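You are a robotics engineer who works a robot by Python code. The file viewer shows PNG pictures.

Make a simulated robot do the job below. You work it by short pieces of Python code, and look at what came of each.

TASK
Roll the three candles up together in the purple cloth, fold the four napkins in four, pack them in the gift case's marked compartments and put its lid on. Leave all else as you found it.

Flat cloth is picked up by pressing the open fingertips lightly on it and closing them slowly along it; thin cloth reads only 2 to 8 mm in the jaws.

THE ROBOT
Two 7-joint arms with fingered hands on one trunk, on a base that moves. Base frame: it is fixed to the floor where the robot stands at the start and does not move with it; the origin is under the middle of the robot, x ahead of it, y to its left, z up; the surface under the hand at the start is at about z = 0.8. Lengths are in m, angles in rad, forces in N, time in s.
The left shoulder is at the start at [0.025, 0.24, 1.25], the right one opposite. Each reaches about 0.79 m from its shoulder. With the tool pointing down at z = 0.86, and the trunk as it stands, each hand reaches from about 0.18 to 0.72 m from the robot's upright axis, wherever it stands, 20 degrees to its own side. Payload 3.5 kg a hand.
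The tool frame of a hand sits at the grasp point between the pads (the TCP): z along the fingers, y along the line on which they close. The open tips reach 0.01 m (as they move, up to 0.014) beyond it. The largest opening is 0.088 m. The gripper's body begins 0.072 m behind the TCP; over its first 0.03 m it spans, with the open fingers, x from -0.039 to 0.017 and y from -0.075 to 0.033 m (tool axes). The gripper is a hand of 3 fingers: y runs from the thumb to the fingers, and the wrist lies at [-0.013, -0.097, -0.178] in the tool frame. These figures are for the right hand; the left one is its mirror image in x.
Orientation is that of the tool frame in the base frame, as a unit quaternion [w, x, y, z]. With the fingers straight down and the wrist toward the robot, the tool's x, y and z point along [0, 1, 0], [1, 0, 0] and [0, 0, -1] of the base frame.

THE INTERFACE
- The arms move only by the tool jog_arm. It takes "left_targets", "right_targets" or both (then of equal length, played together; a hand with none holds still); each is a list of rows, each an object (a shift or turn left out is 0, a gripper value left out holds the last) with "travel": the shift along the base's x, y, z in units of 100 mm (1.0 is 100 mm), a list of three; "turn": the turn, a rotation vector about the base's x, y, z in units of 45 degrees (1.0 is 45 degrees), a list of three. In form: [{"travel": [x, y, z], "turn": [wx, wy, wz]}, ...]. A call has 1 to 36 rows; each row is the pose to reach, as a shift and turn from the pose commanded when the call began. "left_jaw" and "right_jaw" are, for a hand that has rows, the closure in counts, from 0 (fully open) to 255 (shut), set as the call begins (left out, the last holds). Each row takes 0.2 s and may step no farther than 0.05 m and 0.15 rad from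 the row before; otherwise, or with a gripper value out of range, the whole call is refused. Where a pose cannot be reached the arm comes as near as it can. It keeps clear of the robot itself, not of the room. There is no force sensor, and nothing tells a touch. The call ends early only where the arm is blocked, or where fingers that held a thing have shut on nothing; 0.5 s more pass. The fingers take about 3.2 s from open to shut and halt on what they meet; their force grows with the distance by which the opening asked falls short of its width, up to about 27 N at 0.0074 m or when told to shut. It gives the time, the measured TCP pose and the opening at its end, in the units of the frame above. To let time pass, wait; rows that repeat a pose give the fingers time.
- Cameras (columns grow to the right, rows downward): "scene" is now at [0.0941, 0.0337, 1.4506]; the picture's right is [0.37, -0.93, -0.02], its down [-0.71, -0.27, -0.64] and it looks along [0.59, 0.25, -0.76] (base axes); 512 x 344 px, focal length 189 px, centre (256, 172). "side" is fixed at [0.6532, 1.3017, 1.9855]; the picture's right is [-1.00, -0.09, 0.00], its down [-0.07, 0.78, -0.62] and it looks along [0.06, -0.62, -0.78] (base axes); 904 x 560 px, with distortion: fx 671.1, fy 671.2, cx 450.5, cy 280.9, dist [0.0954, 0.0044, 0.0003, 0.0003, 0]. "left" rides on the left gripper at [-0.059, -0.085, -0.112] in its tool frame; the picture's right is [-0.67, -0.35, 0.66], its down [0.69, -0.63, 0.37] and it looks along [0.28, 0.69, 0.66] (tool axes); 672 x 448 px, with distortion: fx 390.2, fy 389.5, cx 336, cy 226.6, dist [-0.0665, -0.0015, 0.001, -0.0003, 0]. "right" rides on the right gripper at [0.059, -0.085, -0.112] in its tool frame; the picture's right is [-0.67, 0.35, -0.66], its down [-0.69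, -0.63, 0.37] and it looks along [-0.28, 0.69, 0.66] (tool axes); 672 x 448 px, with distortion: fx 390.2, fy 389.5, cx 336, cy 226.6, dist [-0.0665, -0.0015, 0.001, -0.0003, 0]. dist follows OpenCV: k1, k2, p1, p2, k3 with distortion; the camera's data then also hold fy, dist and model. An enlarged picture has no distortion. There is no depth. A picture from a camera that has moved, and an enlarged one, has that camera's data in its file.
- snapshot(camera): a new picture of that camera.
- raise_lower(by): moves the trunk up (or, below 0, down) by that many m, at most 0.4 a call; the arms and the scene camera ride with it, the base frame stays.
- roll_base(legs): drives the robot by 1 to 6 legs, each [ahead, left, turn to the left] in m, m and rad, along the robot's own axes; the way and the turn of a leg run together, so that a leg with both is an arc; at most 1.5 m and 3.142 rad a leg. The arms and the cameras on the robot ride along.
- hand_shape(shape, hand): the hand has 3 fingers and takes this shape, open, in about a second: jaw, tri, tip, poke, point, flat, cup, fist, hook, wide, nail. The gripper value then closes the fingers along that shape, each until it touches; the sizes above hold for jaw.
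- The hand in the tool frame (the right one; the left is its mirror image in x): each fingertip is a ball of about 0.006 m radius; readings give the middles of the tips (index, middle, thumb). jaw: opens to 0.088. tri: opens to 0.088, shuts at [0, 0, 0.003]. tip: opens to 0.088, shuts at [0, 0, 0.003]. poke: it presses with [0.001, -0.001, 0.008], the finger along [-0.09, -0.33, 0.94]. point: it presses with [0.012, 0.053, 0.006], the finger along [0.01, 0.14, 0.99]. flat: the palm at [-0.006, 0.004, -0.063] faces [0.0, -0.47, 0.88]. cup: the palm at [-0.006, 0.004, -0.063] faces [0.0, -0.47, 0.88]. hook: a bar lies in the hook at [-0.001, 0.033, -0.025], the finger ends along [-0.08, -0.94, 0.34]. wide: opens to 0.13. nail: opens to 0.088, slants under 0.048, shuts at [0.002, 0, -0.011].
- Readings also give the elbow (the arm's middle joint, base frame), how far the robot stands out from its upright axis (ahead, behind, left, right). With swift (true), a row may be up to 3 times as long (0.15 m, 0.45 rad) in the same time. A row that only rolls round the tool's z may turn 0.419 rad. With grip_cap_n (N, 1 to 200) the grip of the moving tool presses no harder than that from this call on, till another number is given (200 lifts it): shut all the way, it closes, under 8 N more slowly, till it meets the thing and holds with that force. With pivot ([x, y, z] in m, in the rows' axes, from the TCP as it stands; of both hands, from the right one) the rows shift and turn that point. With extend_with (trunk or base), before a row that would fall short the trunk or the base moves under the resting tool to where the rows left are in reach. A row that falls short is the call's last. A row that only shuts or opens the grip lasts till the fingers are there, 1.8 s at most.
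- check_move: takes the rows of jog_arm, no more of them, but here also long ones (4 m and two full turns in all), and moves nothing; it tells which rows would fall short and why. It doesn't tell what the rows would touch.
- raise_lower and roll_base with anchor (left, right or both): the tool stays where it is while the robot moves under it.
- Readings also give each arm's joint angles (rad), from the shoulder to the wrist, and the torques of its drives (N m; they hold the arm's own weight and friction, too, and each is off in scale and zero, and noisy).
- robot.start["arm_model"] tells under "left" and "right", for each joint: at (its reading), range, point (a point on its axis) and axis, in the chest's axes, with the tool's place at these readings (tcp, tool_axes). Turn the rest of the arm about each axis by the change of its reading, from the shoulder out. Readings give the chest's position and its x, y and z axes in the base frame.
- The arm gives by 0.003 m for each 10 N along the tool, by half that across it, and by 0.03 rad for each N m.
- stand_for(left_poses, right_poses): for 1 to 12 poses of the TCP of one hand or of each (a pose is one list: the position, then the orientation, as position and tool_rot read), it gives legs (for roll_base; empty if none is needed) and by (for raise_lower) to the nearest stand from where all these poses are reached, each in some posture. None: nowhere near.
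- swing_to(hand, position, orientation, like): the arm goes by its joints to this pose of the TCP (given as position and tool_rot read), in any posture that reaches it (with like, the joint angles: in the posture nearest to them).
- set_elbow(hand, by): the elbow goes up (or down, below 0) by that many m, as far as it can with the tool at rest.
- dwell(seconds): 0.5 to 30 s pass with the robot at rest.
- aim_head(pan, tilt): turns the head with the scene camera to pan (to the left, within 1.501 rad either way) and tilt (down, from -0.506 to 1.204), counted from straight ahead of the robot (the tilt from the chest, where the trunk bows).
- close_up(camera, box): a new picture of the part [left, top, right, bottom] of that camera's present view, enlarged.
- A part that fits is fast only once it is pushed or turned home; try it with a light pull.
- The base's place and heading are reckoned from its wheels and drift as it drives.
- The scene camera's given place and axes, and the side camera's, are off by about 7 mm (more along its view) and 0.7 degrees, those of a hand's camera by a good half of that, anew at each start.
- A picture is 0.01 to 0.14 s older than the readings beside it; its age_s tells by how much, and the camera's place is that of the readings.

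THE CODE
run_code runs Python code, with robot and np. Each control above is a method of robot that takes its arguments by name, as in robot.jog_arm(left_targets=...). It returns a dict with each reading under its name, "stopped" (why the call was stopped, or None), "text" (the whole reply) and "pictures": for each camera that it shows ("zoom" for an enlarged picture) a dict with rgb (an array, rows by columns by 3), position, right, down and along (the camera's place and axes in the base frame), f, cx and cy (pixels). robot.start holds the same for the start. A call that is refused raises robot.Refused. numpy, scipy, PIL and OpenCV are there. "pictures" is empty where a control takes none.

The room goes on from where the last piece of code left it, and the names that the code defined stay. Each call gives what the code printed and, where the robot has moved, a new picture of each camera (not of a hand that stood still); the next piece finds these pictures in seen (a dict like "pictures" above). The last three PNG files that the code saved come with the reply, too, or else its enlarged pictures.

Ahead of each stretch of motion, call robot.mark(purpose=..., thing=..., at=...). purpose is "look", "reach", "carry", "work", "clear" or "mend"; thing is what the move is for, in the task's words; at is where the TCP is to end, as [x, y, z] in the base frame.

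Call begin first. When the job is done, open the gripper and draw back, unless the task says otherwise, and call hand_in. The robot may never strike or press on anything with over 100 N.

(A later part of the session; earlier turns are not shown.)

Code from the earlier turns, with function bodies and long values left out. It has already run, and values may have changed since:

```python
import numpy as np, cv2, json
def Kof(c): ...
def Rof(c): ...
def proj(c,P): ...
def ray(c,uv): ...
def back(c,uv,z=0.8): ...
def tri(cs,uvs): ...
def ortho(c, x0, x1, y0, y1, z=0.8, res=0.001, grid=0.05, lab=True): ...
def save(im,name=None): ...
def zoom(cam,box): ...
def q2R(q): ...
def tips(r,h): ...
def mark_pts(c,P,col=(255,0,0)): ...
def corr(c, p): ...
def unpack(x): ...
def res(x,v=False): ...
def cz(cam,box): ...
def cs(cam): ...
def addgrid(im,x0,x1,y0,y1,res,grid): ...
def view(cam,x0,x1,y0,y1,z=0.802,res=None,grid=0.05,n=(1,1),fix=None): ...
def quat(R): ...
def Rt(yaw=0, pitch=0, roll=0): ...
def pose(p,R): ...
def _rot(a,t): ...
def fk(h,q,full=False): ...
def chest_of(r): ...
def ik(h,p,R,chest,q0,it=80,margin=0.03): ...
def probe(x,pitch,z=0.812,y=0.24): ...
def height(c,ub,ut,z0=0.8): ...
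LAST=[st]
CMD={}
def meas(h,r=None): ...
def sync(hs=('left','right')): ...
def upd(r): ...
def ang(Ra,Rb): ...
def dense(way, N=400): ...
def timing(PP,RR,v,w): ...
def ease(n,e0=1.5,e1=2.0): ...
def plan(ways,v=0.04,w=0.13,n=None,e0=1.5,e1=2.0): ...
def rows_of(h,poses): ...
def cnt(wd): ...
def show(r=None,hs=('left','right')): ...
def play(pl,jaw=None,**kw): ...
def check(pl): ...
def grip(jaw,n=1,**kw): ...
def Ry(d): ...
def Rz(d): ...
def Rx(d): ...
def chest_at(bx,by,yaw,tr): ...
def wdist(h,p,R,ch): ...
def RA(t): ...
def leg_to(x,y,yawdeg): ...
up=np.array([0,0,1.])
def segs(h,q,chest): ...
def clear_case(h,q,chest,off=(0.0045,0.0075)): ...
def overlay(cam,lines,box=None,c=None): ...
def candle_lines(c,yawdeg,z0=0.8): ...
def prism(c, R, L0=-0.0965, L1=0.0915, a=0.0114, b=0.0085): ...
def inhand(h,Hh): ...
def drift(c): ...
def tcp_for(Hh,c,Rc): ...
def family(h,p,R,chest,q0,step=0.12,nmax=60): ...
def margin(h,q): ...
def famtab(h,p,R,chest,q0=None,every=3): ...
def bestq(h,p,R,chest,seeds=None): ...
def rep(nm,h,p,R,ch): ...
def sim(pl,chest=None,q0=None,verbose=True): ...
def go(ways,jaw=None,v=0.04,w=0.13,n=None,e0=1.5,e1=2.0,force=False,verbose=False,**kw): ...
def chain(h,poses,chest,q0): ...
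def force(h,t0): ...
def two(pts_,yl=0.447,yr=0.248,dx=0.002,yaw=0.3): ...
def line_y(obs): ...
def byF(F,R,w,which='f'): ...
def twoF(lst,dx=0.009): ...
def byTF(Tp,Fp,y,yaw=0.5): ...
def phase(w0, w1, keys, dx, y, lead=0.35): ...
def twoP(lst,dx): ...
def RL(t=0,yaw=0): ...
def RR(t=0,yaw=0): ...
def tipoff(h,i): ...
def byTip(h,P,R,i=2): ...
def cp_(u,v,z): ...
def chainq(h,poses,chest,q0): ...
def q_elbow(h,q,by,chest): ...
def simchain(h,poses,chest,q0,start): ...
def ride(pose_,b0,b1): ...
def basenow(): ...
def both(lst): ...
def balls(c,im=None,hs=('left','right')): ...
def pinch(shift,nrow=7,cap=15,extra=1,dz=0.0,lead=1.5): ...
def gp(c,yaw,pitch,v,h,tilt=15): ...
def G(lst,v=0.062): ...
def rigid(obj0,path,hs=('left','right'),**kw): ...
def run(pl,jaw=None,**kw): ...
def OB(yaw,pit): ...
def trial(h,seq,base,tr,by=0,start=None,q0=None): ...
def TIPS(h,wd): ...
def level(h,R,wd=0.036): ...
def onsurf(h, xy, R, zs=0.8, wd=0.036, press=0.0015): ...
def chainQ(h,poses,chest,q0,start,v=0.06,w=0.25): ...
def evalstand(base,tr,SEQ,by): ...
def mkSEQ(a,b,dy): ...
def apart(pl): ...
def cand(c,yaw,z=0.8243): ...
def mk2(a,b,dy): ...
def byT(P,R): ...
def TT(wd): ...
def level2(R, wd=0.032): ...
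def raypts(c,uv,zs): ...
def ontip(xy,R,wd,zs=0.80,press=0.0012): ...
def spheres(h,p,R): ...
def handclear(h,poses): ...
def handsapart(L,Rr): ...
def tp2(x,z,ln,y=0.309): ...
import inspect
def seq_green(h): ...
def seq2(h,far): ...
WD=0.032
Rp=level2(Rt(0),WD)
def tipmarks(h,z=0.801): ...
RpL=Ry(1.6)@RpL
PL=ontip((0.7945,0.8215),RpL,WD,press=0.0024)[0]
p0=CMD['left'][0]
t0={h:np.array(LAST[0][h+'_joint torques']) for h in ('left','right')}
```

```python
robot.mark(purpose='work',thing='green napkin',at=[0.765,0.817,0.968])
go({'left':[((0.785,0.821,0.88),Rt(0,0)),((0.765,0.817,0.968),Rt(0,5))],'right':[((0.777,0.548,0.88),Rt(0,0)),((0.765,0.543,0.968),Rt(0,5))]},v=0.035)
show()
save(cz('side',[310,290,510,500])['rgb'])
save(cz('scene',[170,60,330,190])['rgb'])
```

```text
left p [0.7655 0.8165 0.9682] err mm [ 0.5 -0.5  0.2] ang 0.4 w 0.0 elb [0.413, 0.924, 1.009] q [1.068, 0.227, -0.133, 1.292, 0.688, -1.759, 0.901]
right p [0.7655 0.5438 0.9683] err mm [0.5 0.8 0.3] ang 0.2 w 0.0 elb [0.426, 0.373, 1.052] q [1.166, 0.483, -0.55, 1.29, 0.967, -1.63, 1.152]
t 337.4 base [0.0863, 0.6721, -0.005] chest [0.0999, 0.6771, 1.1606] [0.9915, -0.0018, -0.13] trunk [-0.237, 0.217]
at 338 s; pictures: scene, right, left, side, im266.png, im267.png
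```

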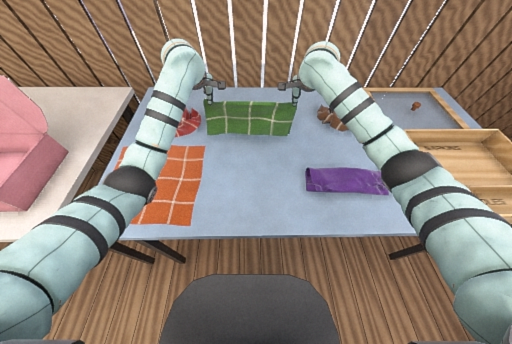

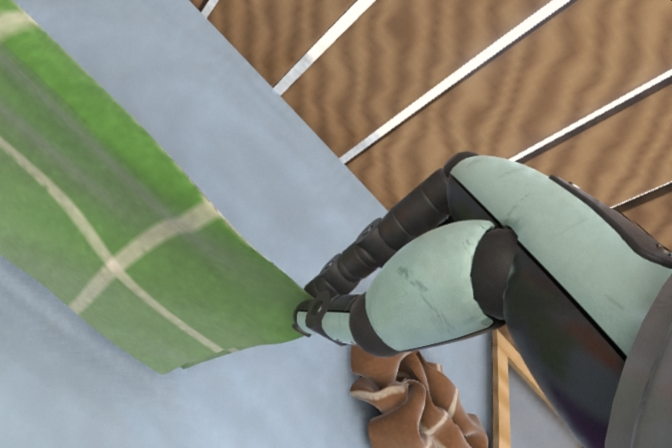

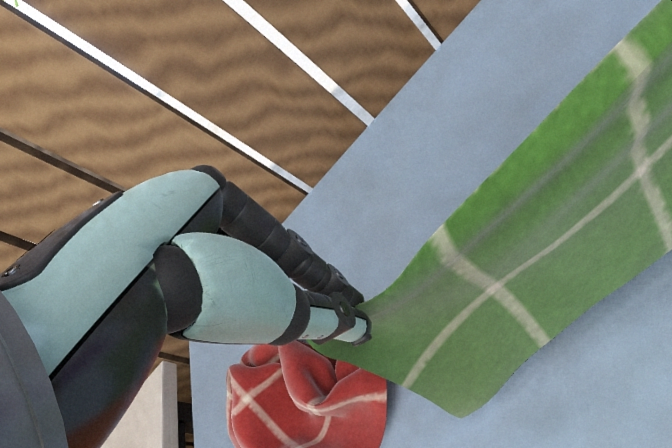

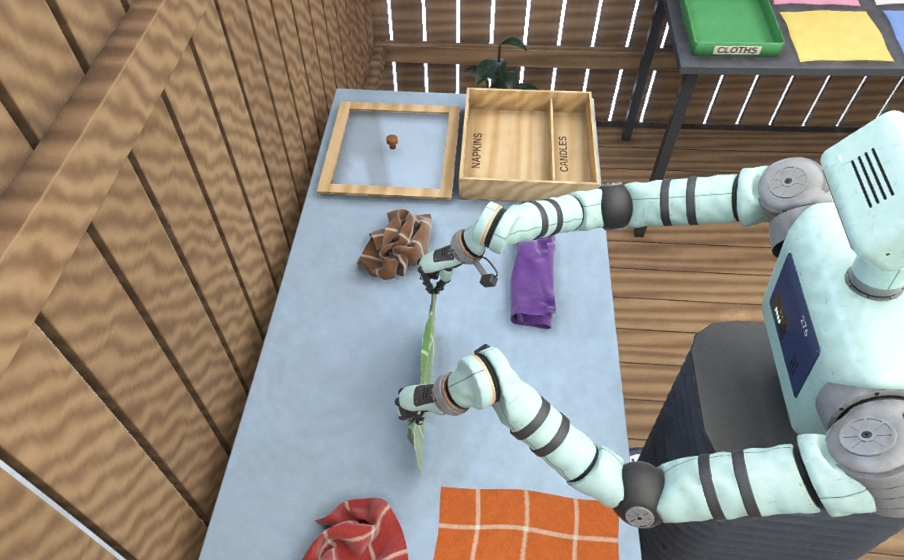

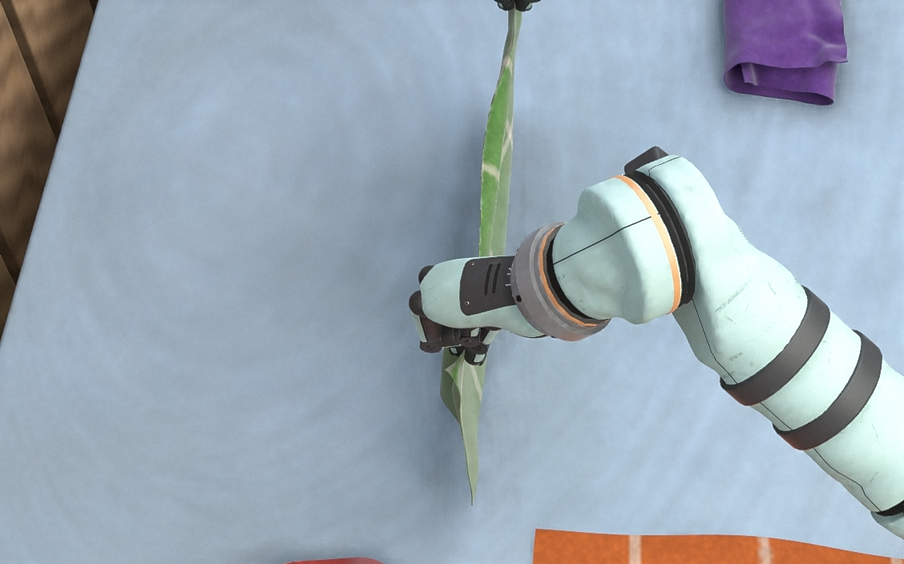

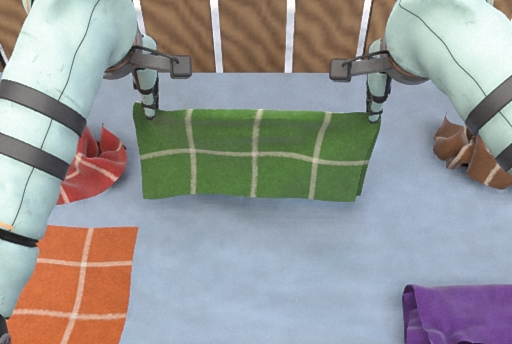

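```python
robot.mark(purpose='work',thing='green napkin',at=[0.562,0.809,0.818])
def both(pts,yl,yr): return {'left':[((x,yl,z),Rt(0,p)) for x,z,p in pts],'right':[((x,yr,z),Rt(0,p)) for x,z,p in pts]}
W=both([(0.728,0.938,10),(0.665,0.875,18),(0.605,0.832,25),(0.562,0.818,28)],0.809,0.535)
print(handclear('left',W['left']),handclear('right',W['right']))
go(W,v=0.03,verbose=True)
show()
save(view('side',0.48,0.80,0.46,0.90,z=0.803,grid=0.02,fix=drift))
```

```text
(np.float64(0.599), np.float64(0.023)) (np.float64(0.358), np.float64(0.023))
left OK rows 11 worst 0.0001 q [ 0.15  0.33 -0.54  2.06 -0.13 -1.19  1.14] elbow [0.174 0.997 0.867] arm to case/table [0.701 0.121] limit 4 0.45 step 0.14
right OK rows 11 worst 0.0002 q [ 0.36  0.63 -0.81  2.08 -0.03 -1.39  1.59] elbow [0.236 0.283 0.912] arm to case/table [0.217 0.127] limit 4 0.44 step 0.16
arms apart 0.156
left p [0.5617 0.8088 0.8178] err mm [-0.3 -0.2 -0.2] ang 0.3 w 0.0 elb [0.174, 0.999, 0.868] q [0.157, 0.332, -0.546, 2.058, -0.122, -1.204, 1.143]
right p [0.5617 0.5349 0.8179] err mm [-0.3 -0.1 -0.1] ang 0.2 w 0.0 elb [0.232, 0.283, 0.914] q [0.361, 0.634, -0.812, 2.077, -0.031, -1.377, 1.587]
t 341.0 base [0.0863, 0.6721, -0.005] chest [0.0968, 0.6769, 1.1612] [0.9919, -0.0018, -0.1269] trunk [-0.237, 0.217]
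at 341 s; pictures: scene, right, left, side, im268.png
```

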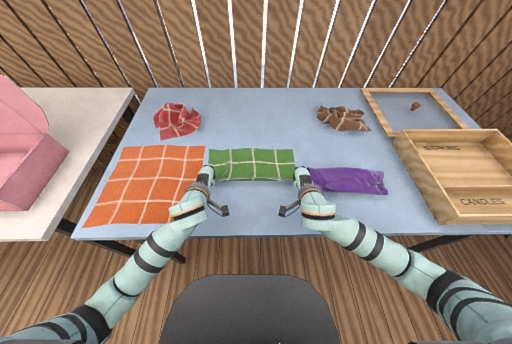

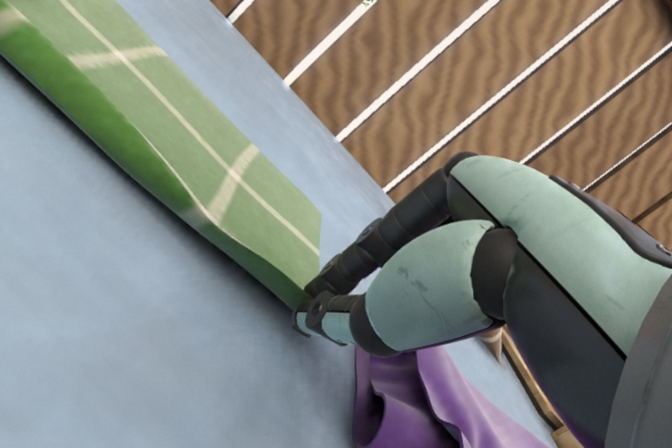

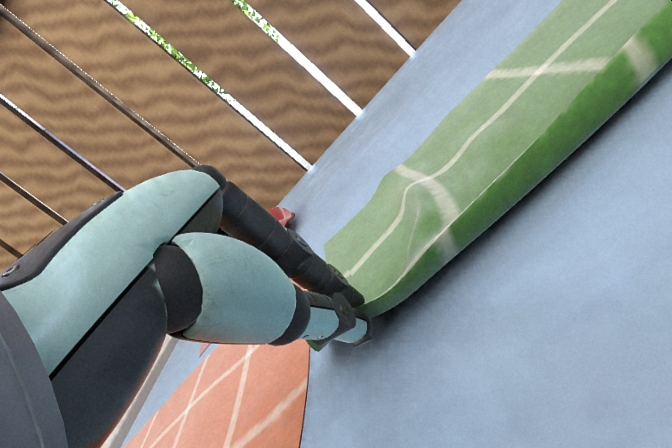

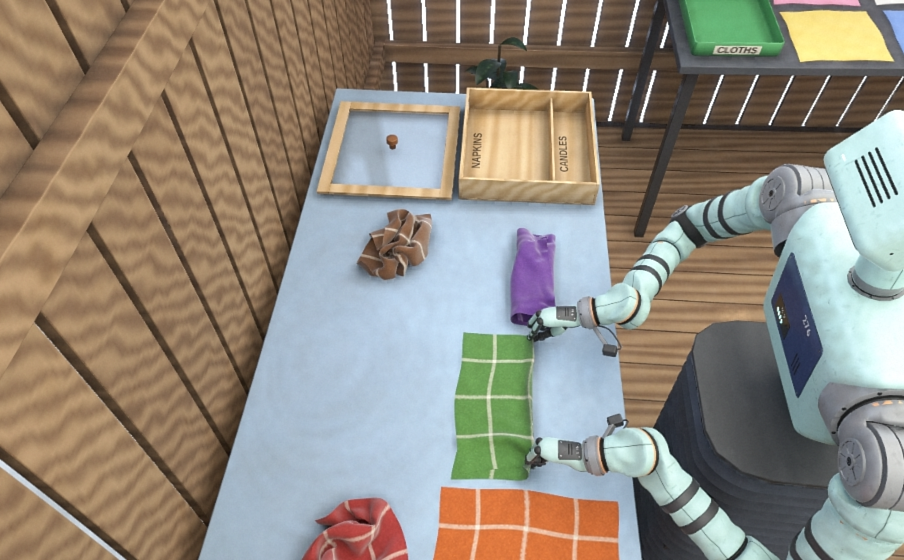

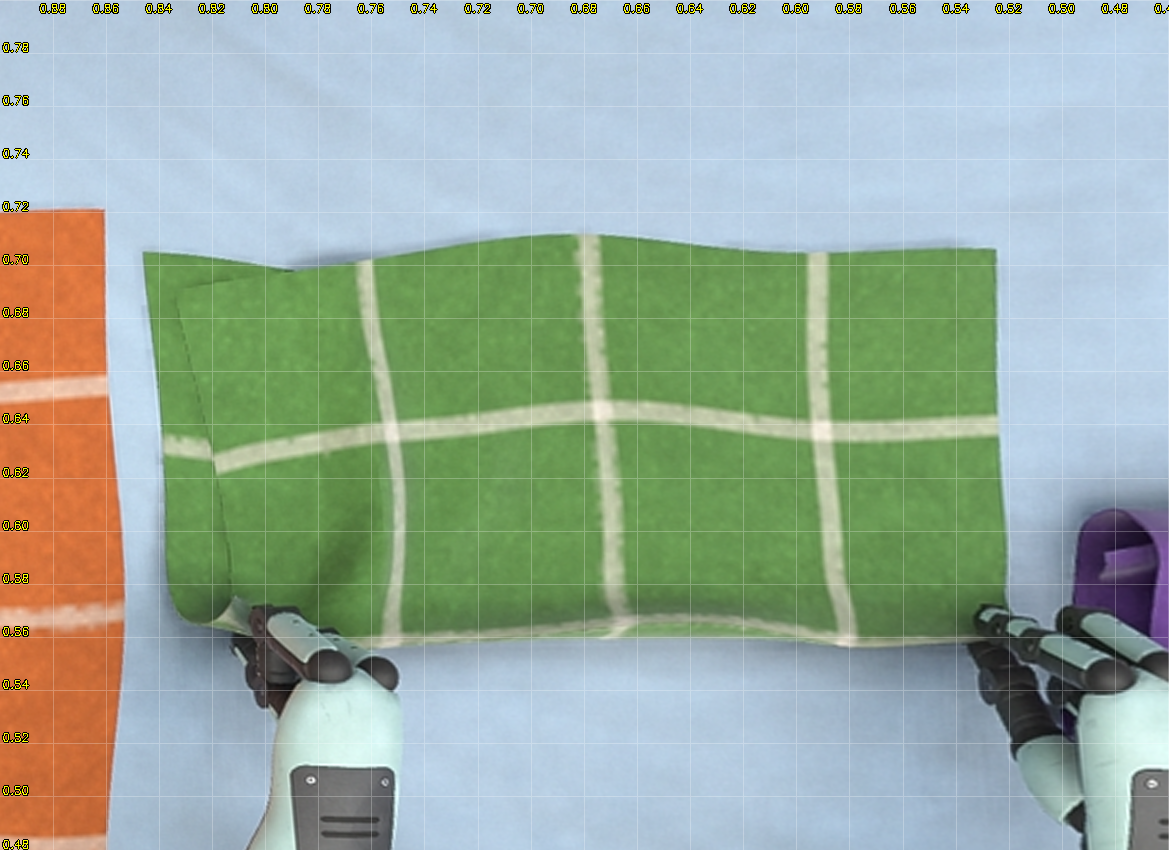

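```python
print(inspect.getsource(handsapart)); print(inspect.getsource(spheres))
ch=chest_of(LAST[0])
for far in ('left','right'):
  for tf,tn in ((-10,-28),(-15,-30),(-20,-35)):
    P={}
    for h in ('left','right'):
        Rf=RL if h=='left' else RR; x,t=(0.682,tf) if h==far else (0.583,tn); R=level2(Rf(t)); P[h]=(ontip((x,0.68),R,WD)[0],R)
    o={}
    for h in P:
        p,R=P[h]; Rf=RL if h=='left' else RR
        st=(CMD[h][0]+[-0.005,0,0.05],Rt(0,25))
        sq=[[st,(p+up*0.05,R),(p,R)],[(p+up*0.155,R)],[(p+[0,-0.03,0.125],R),(p+[0,-0.165,0.012],Rx(20)@R)]]
        q=LAST[0][h+'_joint angles']; s0=CMD[h]; o[h]=[]
        for s in sq:
            r=chainQ(h,s,ch,q,s0); q=r['q']; s0=r['end']; o[h].append((round(r['worst'],3),round(r['mg'],2),int(r['j']),round(r['cl'],2),round(r['q6'],2)))
    print(far,tf,tn,handsapart(P['left'],P['right'])); print('   ',o)
print((Rx(20)@RL(0))[:,2])
```

```text
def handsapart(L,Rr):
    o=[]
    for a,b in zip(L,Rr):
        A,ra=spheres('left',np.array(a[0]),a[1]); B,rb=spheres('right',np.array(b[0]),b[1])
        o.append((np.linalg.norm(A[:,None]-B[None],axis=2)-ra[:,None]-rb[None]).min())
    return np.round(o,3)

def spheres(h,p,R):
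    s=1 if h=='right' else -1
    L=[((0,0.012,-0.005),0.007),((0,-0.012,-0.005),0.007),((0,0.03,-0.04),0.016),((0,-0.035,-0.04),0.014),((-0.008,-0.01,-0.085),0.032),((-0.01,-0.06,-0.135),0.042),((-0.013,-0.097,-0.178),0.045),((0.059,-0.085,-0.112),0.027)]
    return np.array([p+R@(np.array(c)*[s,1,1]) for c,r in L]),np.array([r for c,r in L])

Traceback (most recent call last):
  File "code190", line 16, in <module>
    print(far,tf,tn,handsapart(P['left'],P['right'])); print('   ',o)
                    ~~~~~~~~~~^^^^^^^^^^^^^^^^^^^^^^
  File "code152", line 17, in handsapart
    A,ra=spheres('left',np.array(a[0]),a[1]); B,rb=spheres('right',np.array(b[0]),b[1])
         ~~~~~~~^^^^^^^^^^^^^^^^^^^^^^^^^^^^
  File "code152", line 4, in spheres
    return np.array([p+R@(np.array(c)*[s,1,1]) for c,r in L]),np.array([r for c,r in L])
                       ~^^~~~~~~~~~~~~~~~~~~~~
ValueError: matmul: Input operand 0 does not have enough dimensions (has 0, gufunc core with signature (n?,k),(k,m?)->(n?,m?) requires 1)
at 341 s; pictures: none, as the robot has not moved
```

```python
for far in ('left','right'):
  for tf,tn in ((-10,-28),(-15,-30),(-20,-35)):
    P={}
    for h in ('left','right'):
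        Rf=RL if h=='left' else RR; x,t=(0.682,tf) if h==far else (0.583,tn); R=level2(Rf(t)); P[h]=(ontip((x,0.68),R,WD)[0],R)
    o={}
    for h in P:
        p,R=P[h]; Rf=RL if h=='left' else RR
        st=(CMD[h][0]+[-0.005,0,0.05],Rt(0,25))
        sq=[[st,(p+up*0.05,R),(p,R)],[(p+up*0.155,R)],[(p+[0,-0.03,0.125],R),(p+[0,-0.165,0.012],Rx(20)@R)]]
        q=LAST[0][h+'_joint angles']; s0=CMD[h]; o[h]=[]
        for s in sq:
            r=chainQ(h,s,ch,q,s0); q=r['q']; s0=r['end']; o[h].append('%.3f %.2f q%d cl%.2f q6 %.2f'%(r['worst'],r['mg'],r['j'],r['cl'],r['q6']))
    print(far,tf,tn,handsapart([P['left']],[P['right']])); 
    for h in o: print('   ',h,o[h])
print((Rx(20)@RL(0))[:,2])
```

```text
left -10 -28 [0.051]
    left ['0.000 0.32 q4 cl0.14 q6 1.02', '0.000 0.75 q2 cl0.20 q6 1.19', '0.050 0.09 q4 cl0.22 q6 1.15']
    right ['0.000 0.30 q4 cl0.14 q6 0.60', '0.000 0.59 q4 cl0.19 q6 0.62', '0.000 0.47 q3 cl0.14 q6 0.14']
left -15 -30 [0.043]
    left ['0.000 0.32 q4 cl0.14 q6 0.97', '0.000 0.81 q2 cl0.20 q6 1.07', '0.038 0.16 q4 cl0.21 q6 1.14']
    right ['0.000 0.30 q4 cl0.14 q6 0.61', '0.000 0.57 q4 cl0.18 q6 0.63', '0.000 0.54 q4 cl0.14 q6 0.03']
left -20 -35 [0.038]
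    left ['0.000 0.32 q4 cl0.14 q6 0.89', '0.000 0.86 q2 cl0.20 q6 0.94', '0.028 0.03 q4 cl0.21 q6 1.00']
    right ['0.000 0.30 q4 cl0.14 q6 0.65', '0.000 0.52 q4 cl0.18 q6 0.67', '0.000 0.49 q4 cl0.13 q6 0.09']
right -10 -28 [0.051]
    left ['0.000 0.32 q4 cl0.14 q6 0.85', '0.000 0.58 q4 cl0.19 q6 0.89', '0.000 0.42 q2 cl0.21 q6 1.13']
    right ['0.000 0.30 q4 cl0.14 q6 0.69', '0.000 0.69 q5 cl0.20 q6 0.97', '0.000 0.31 q5 cl0.15 q6 1.06']
right -15 -30 [0.043]
    left ['0.000 0.32 q4 cl0.14 q6 0.83', '0.000 0.56 q4 cl0.18 q6 0.87', '0.000 0.42 q2 cl0.20 q6 1.11']
    right ['0.000 0.30 q4 cl0.14 q6 0.59', '0.000 0.76 q5 cl0.20 q6 0.82', '0.000 0.33 q5 cl0.15 q6 0.90']
right -20 -35 [0.038]
    left ['0.000 0.32 q4 cl0.14 q6 0.80', '0.000 0.51 q4 cl0.18 q6 0.83', '0.000 0.44 q2 cl0.20 q6 1.08']
    right ['0.000 0.30 q4 cl0.14 q6 0.52', '0.000 0.83 q5 cl0.20 q6 0.64', '0.000 0.34 q5 cl0.15 q6 0.72']
[ 0.      0.342  -0.9397]
at 341 s; pictures: none, as the robot has not moved
```

```python
robot.mark(purpose='clear',thing='green napkin',at=[0.555,0.809,0.868])
grip({'left':0.02,'right':0.02},n=2)
RL2=level2(RL(-28)); RR2=level2(RR(-12))
PL=ontip((0.584,0.677),RL2,WD,zs=0.801,press=0.002)[0]; PR=ontip((0.682,0.682),RR2,WD,zs=0.801,press=0.002)[0]
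robot.mark(purpose='reach',thing='green napkin',at=list(map(float,PR)))
W={h:[(CMD[h][0]+[-0.004,0,0.025],Rt(0,27)),(CMD[h][0]+[0.0,0,0.06],Rt(0,22)),(P_+up*0.06,R_),(P_+up*0.035,R_)] for h,P_,R_ in (('left',PL,RL2),('right',PR,RR2))}
pl=plan(W); sim(pl); print(handsapart(pl['left'],pl['right']).min())
run(pl,jaw={'left':WD,'right':WD})
show()
for h in ('left','right'): print(tips(LAST[0],h)[[0,2]]); save(overlay(h,tipmarks(h,0.803)))
save(view('scene',0.48,0.80,0.46,0.90,z=0.803,grid=0.02))
```

```text
left OK rows 16 worst 0.0 q [ 0.91  0.6  -0.96  1.77  1.13 -1.03 -0.26] elbow [0.374 1.028 0.994] arm to case/table [0.665 0.132] limit 4 0.32 step 0.23
right OK rows 16 worst 0.0002 q [ 1.28  0.43 -1.12  0.99  1.92 -1.02 -0.77] elbow [0.437 0.405 1.065] arm to case/table [0.202 0.139] limit 4 0.31 step 0.27
arms apart 0.09
0.031
left OK rows 16 worst 0.0 q [ 0.91  0.6  -0.96  1.77  1.13 -1.03 -0.26] elbow [0.374 1.028 0.994] arm to case/table [0.665 0.132] limit 4 0.32 step 0.23
right OK rows 16 worst 0.0002 q [ 1.28  0.43 -1.12  0.99  1.92 -1.02 -0.77] elbow [0.437 0.405 1.065] arm to case/table [0.202 0.139] limit 4 0.31 step 0.27
arms apart 0.09
left p [0.5832 0.6768 0.8434] err mm [ 0.5  0.4 -0.3] ang 0.3 w 0.0295 elb [0.373, 1.028, 0.99] q [0.899, 0.597, -0.946, 1.787, 1.126, -1.059, -0.25]
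right p [0.6811 0.6827 0.8433] err mm [-0.3  0.1 -0.7] ang 0.2 w 0.0324 elb [0.433, 0.401, 1.058] q [1.248, 0.436, -1.059, 1.038, 1.866, -1.052, -0.728]
t 346.0 base [0.0863, 0.6721, -0.005] chest [0.099, 0.6772, 1.161] [0.9917, -0.0019, -0.1288] trunk [-0.237, 0.217]
[[0.5848 0.655  0.8402]
 [0.5849 0.6988 0.8401]]
[[0.6815 0.7048 0.8402]
 [0.6815 0.6592 0.8417]]
at 346 s; pictures: scene, right, left, side, im269.png, im270.png, im271.png
```

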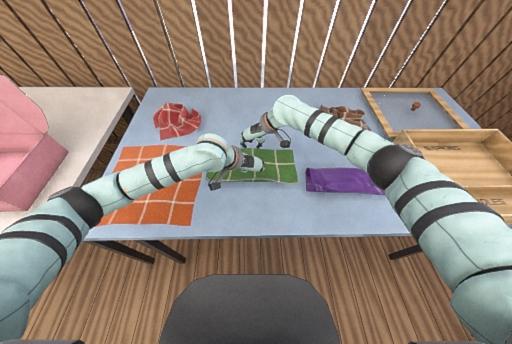

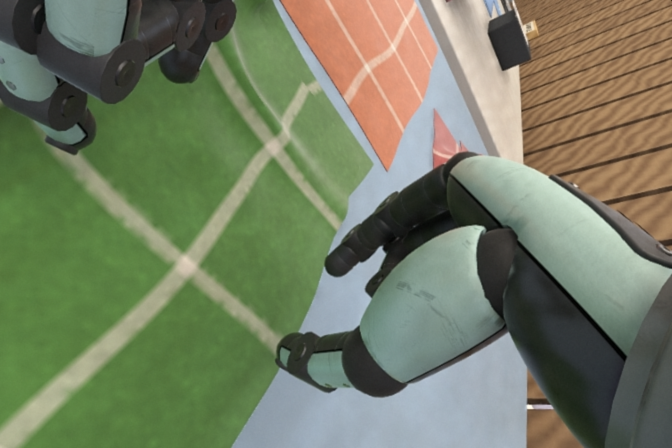

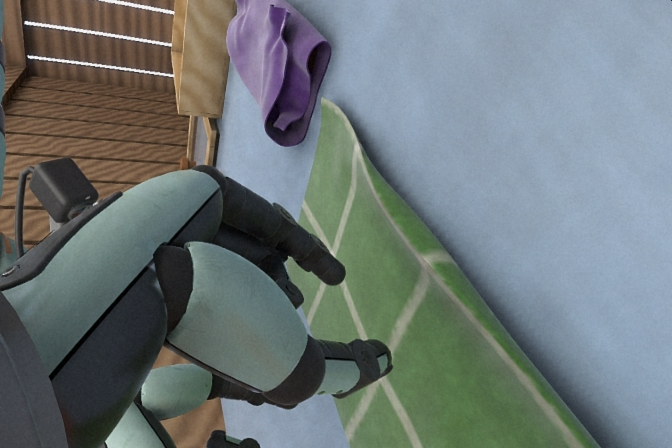

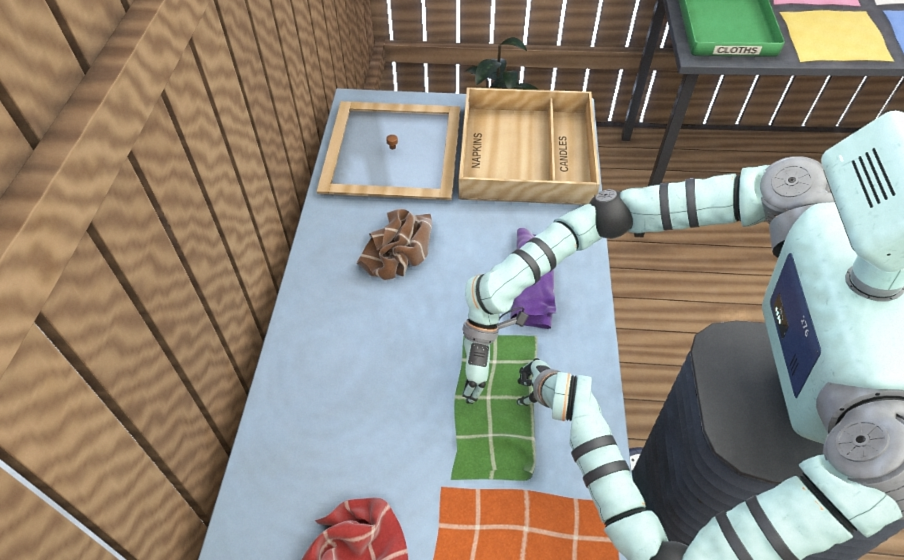

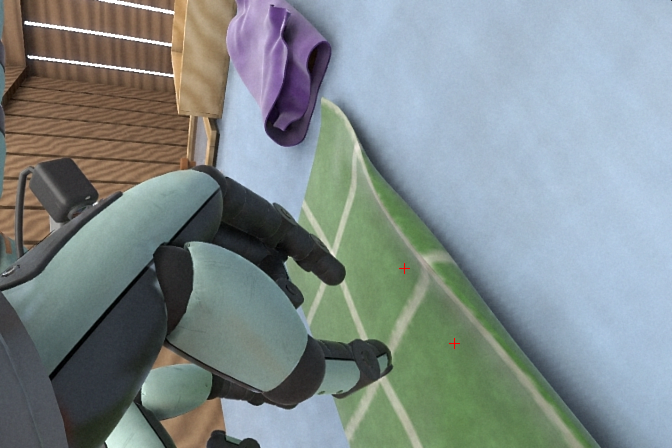

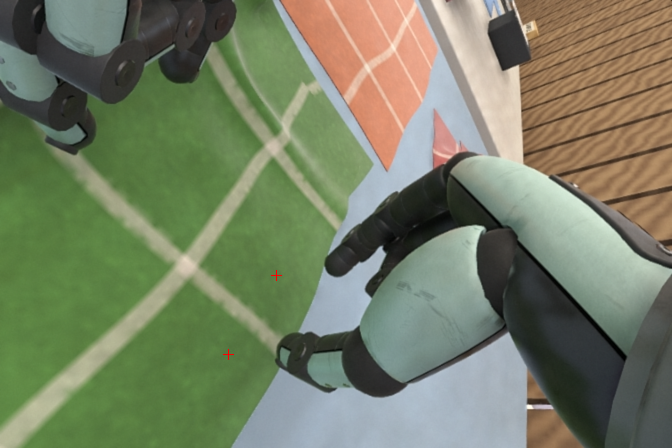

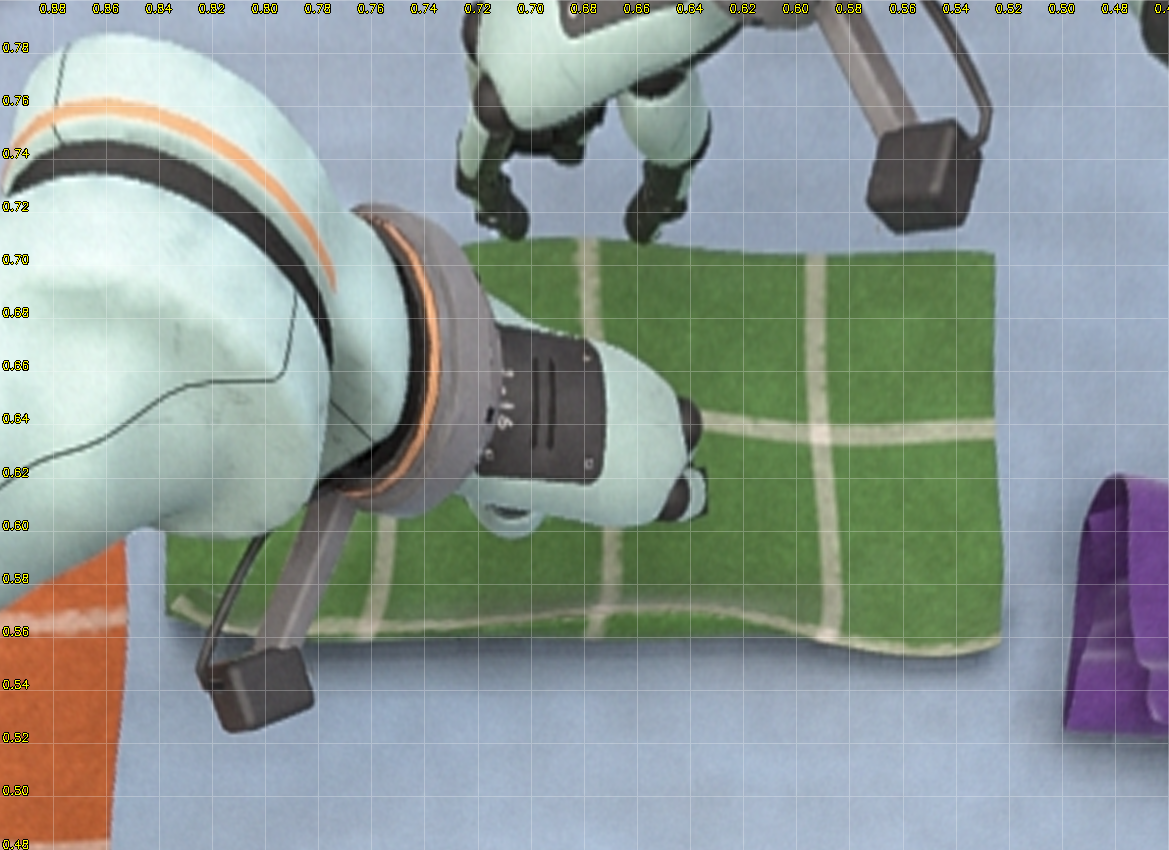

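```python
RR2=Rx(1.3)@RR2
PL=ontip((0.581,0.679),RL2,WD,zs=0.801,press=0.0022)[0]; PR=ontip((0.682,0.684),RR2,WD,zs=0.801,press=0.0015)[0]
robot.mark(purpose='reach',thing='green napkin',at=list(map(float,PR)))
t0={h:np.array(LAST[0][h+'_joint torques']) for h in ('left','right')}
go({'left':[(PL+up*0.01,RL2),(PL,RL2)],'right':[(PR+up*0.01,RR2),(PR,RR2)]},v=0.015)
for h in t0: print(h,force(h,t0[h]).round(1),tips(LAST[0],h)[[0,2]],(meas(h)[0]-CMD[h][0]).round(4))
```

```text
left [0.4 1.3 4.8] [[0.5812 0.657  0.8068]
 [0.5807 0.7016 0.8079]] [-0.0002  0.0004  0.0015]
right [-0.3 -0.8  4. ] [[0.6815 0.7074 0.8088]
 [0.683  0.662  0.8091]] [-0.0002  0.0007  0.002 ]
at 347 s; pictures: scene, right, left, side
```

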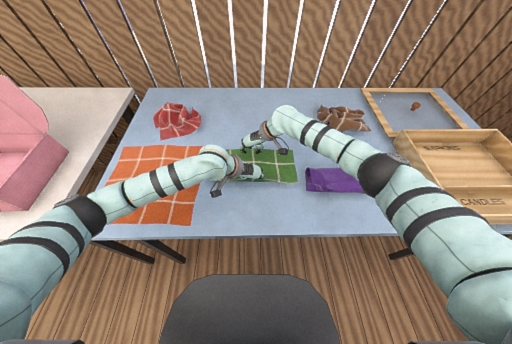

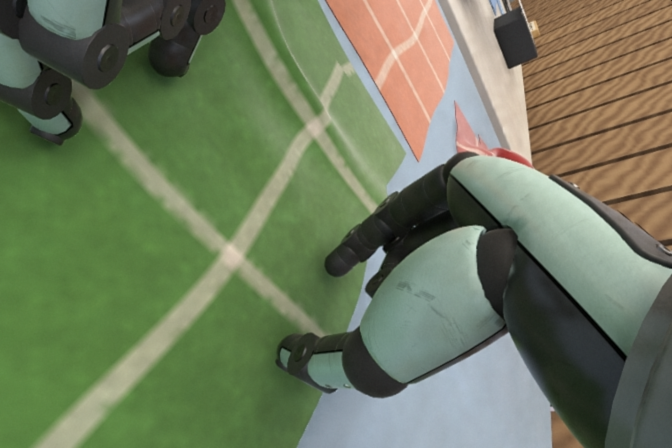

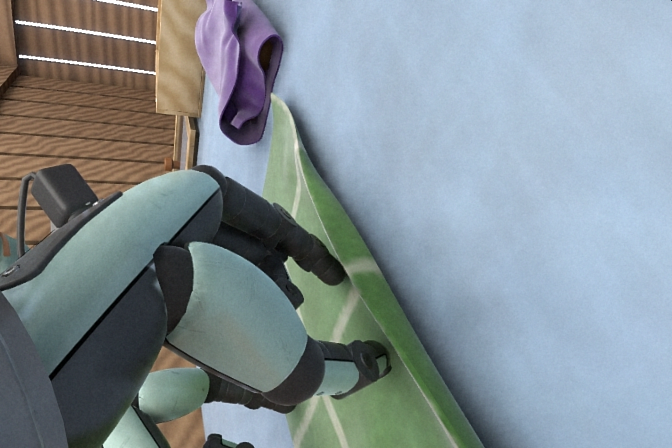

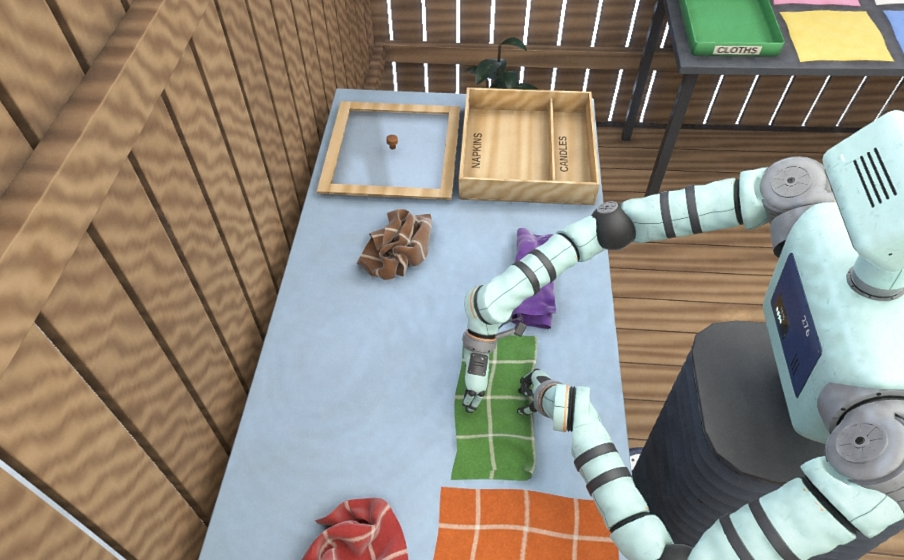

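```python
pinch({'left':np.zeros(3),'right':np.zeros(3)},nrow=6,extra=1)
show()
for h in t0: print(LAST[0][h+'_fingertips'])
```

```text
left p [0.5795 0.6784 0.8089] err mm [-0.2 -0.   0.4] ang 0.1 w 0.0 elb [0.361, 1.026, 0.975] q [0.843, 0.574, -0.97, 1.731, 1.063, -0.976, -0.312]
right p [0.6815 0.685  0.8117] err mm [0.1 0.5 2.2] ang 0.1 w 0.0 elb [0.427, 0.414, 1.04] q [1.203, 0.375, -1.035, 0.937, 1.862, -1.018, -0.841]
t 350.5 base [0.0863, 0.6721, -0.005] chest [0.098, 0.6771, 1.1611] [0.9918, -0.0019, -0.128] trunk [-0.237, 0.217]
[[-0.0028, -0.0087, -0.0011], [0.0073, -0.0012, -0.0468], [0.0054, 0.0039, 0.0003]]
[[0.0019, 0.0012, 0.0028], [-0.007, -0.0016, -0.0491], [-0.001, -0.0094, 0.0032]]
at 351 s; pictures: scene, right, left, side
```

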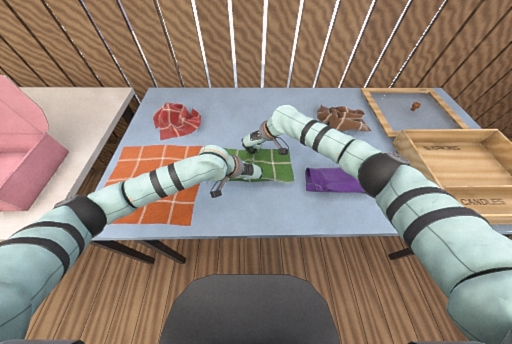

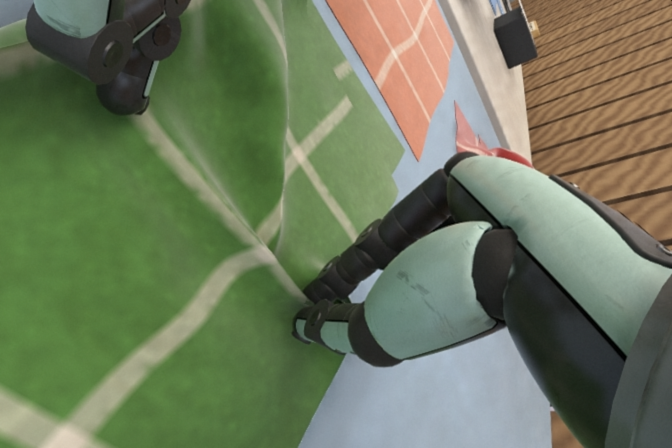

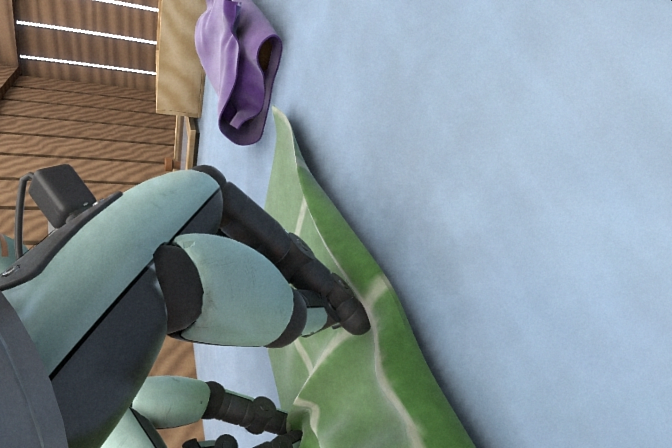

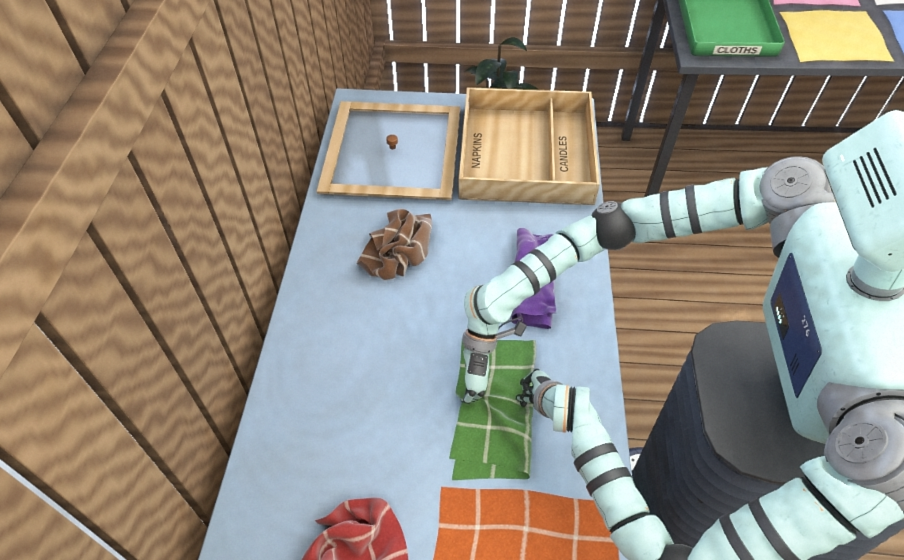

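```python
save(view('side',0.50,0.76,0.48,0.88,z=0.803,grid=0.02,fix=drift))
save(cz('left',[240,200,480,440])['rgb'])
save(cz('right',[60,0,420,380])['rgb'])
```

```text
at 354 s; pictures: im272.png, im273.png, im274.png
```

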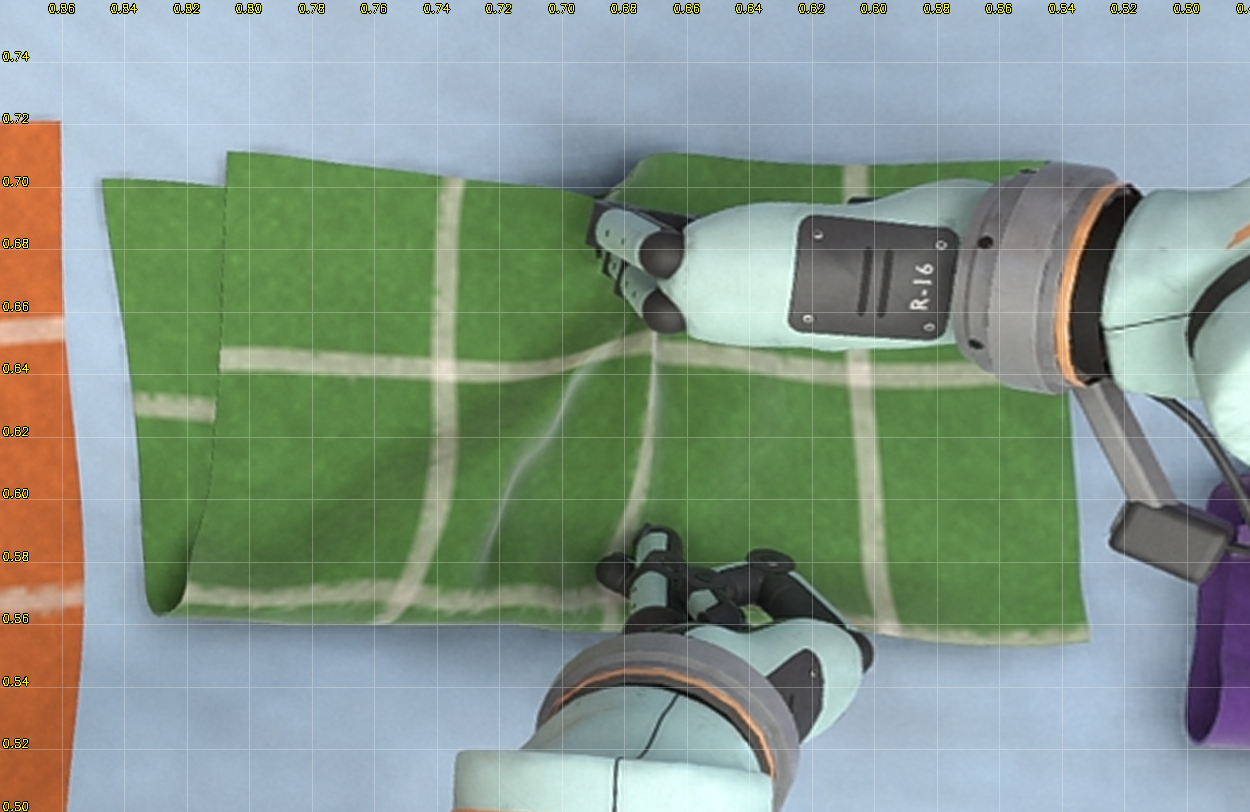

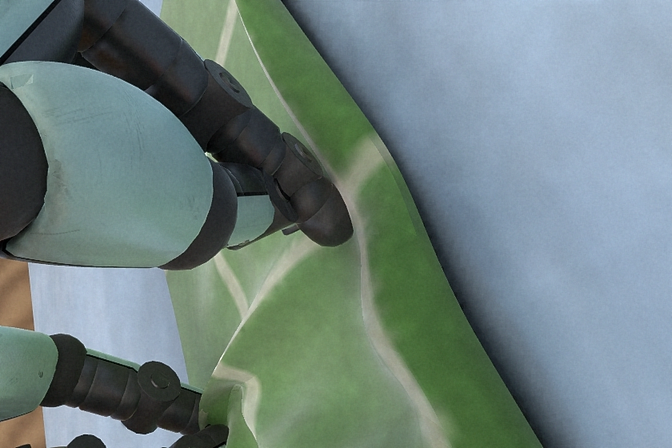

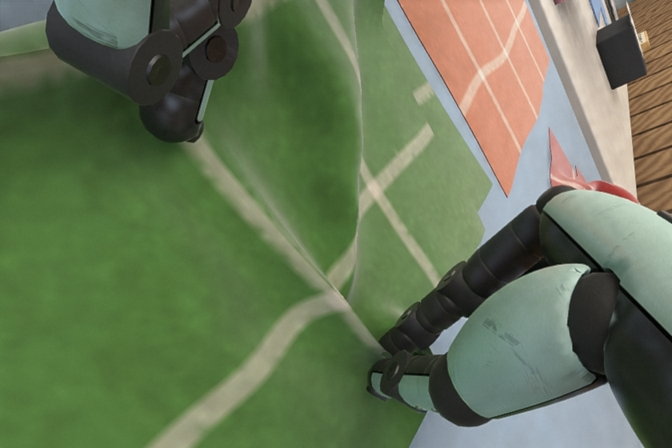

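```python
robot.mark(purpose='mend',thing='green napkin',at=[0.681,0.684,0.84])
pl_,Rl_=CMD['left']; pr_,Rr_=CMD['right']
go({'left':[(pl_+up*0.012,Rl_)],'right':[(pr_+up*0.012,Rr_)]},v=0.015)
go({'left':[(pl_+up*0.04+[-0.01,0,0],Rl_)],'right':[(pr_+up*0.032+[-0.003,0,0],Rr_)]},jaw={'left':0.04},v=0.015)
show()
save(view('side',0.50,0.76,0.48,0.88,z=0.803,grid=0.02,fix=drift))
```

```text
left p [0.5698 0.6776 0.8483] err mm [ 0.1 -0.8 -0.2] ang 0.1 w 0.0396 elb [0.369, 1.034, 0.989] q [0.887, 0.614, -0.948, 1.854, 1.103, -1.087, -0.194]
right p [0.6786 0.6847 0.8412] err mm [ 0.2  0.2 -0.3] ang 0.1 w 0.0 elb [0.433, 0.398, 1.057] q [1.244, 0.443, -1.073, 1.051, 1.881, -1.028, -0.74]
t 356.8 base [0.0863, 0.6721, -0.005] chest [0.0991, 0.6774, 1.1605] [0.9916, -0.0019, -0.1294] trunk [-0.237, 0.217]
at 357 s; pictures: scene, right, left, side, im275.png
```

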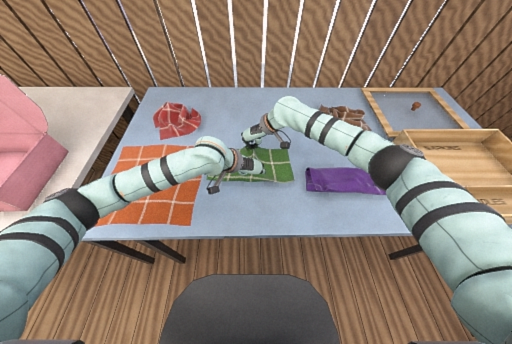

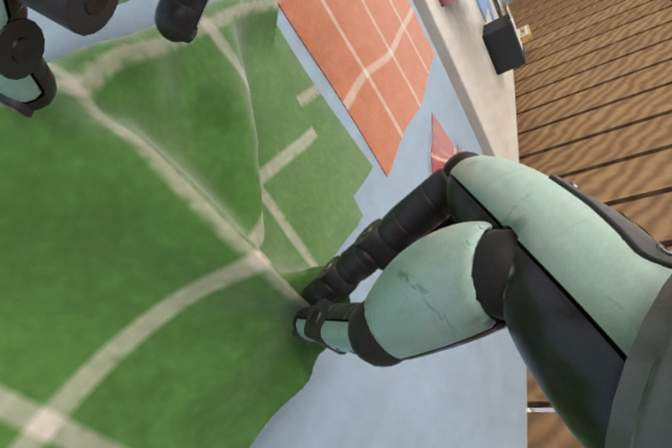

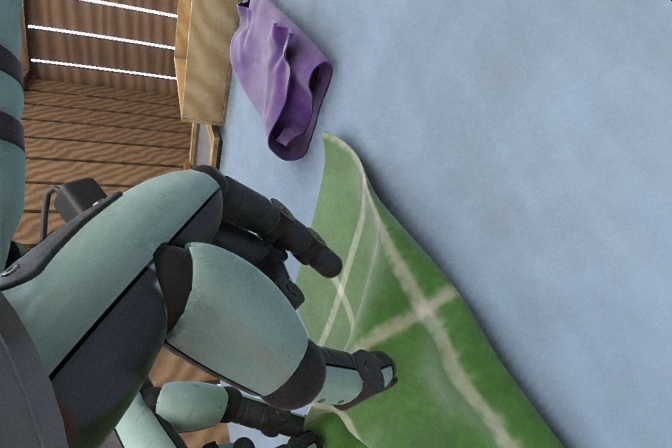

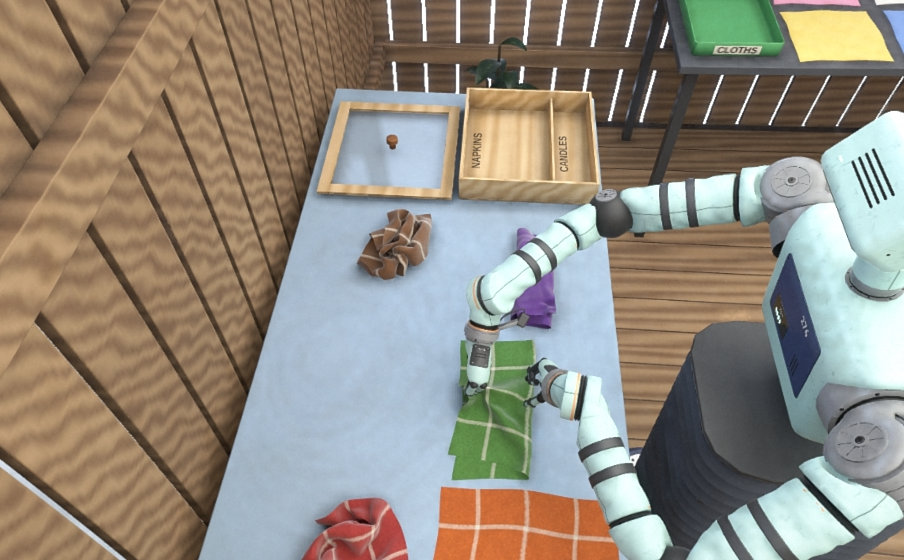

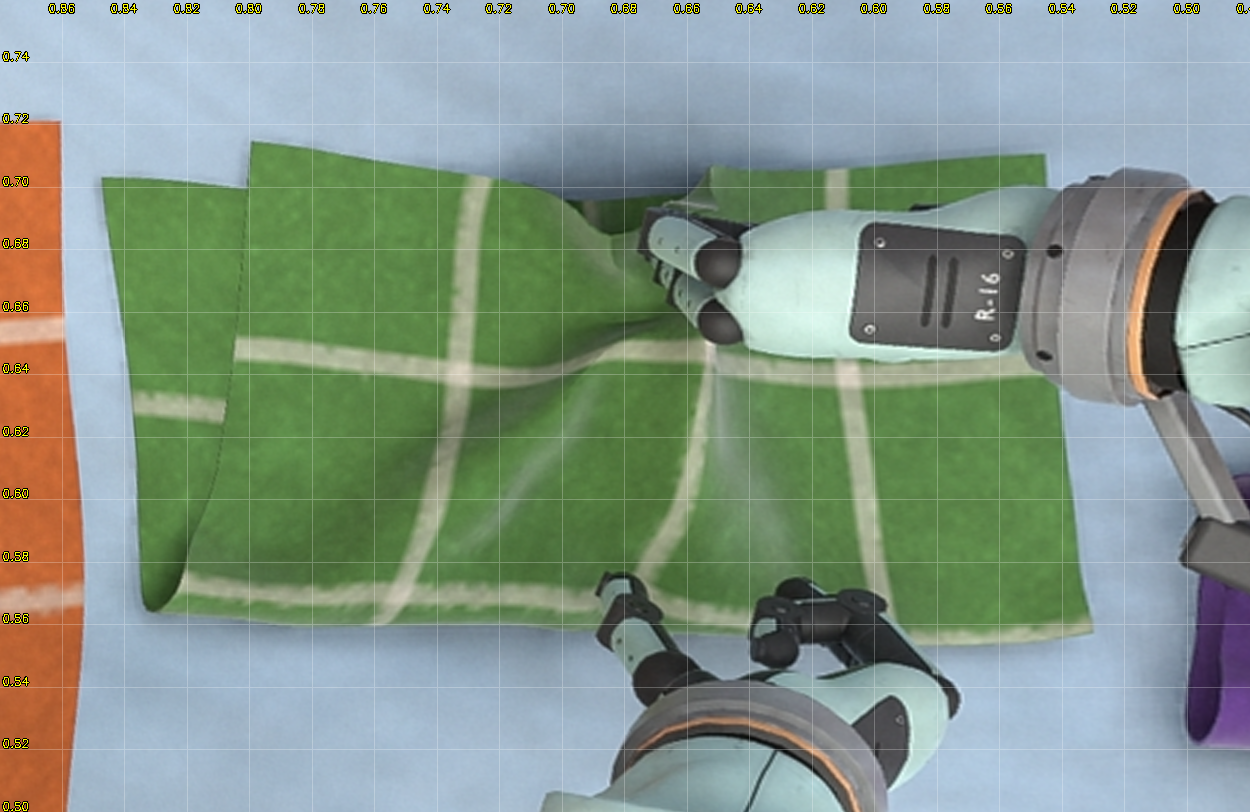

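```python
robot.mark(purpose='mend',thing='green napkin',at=[0.648,0.691,0.814])
Rr_=CMD['right'][1]; Rl_=CMD['left'][1]
W={'right':[((0.660,0.689,0.832),Rr_),((0.648,0.691,0.815),Rr_)],'left':[((0.556,0.682,0.850),Rl_)]}
pl=plan(W,v=0.015); print(handsapart(pl['left'],pl['right']))
run(pl)
save(view('side',0.50,0.76,0.48,0.88,z=0.803,grid=0.02,fix=drift))
```

```text
[0.042 0.033 0.026 0.021 0.02 ]
right OK rows 5 worst 0.0002 q [ 1.18  0.46 -1.12  1.17  1.78 -0.94 -0.67] elbow [0.426 0.386 1.039] arm to case/table [0.313 0.188] limit 2 0.84 step 0.06
left OK rows 5 worst 0.0001 q [ 0.86  0.64 -0.95  1.91  1.08 -1.1  -0.17] elbow [0.365 1.041 0.986] arm to case/table [0.669 0.187] limit 4 0.6 step 0.02
arms apart 0.094
at 358 s; pictures: scene, right, left, side, im276.png
```

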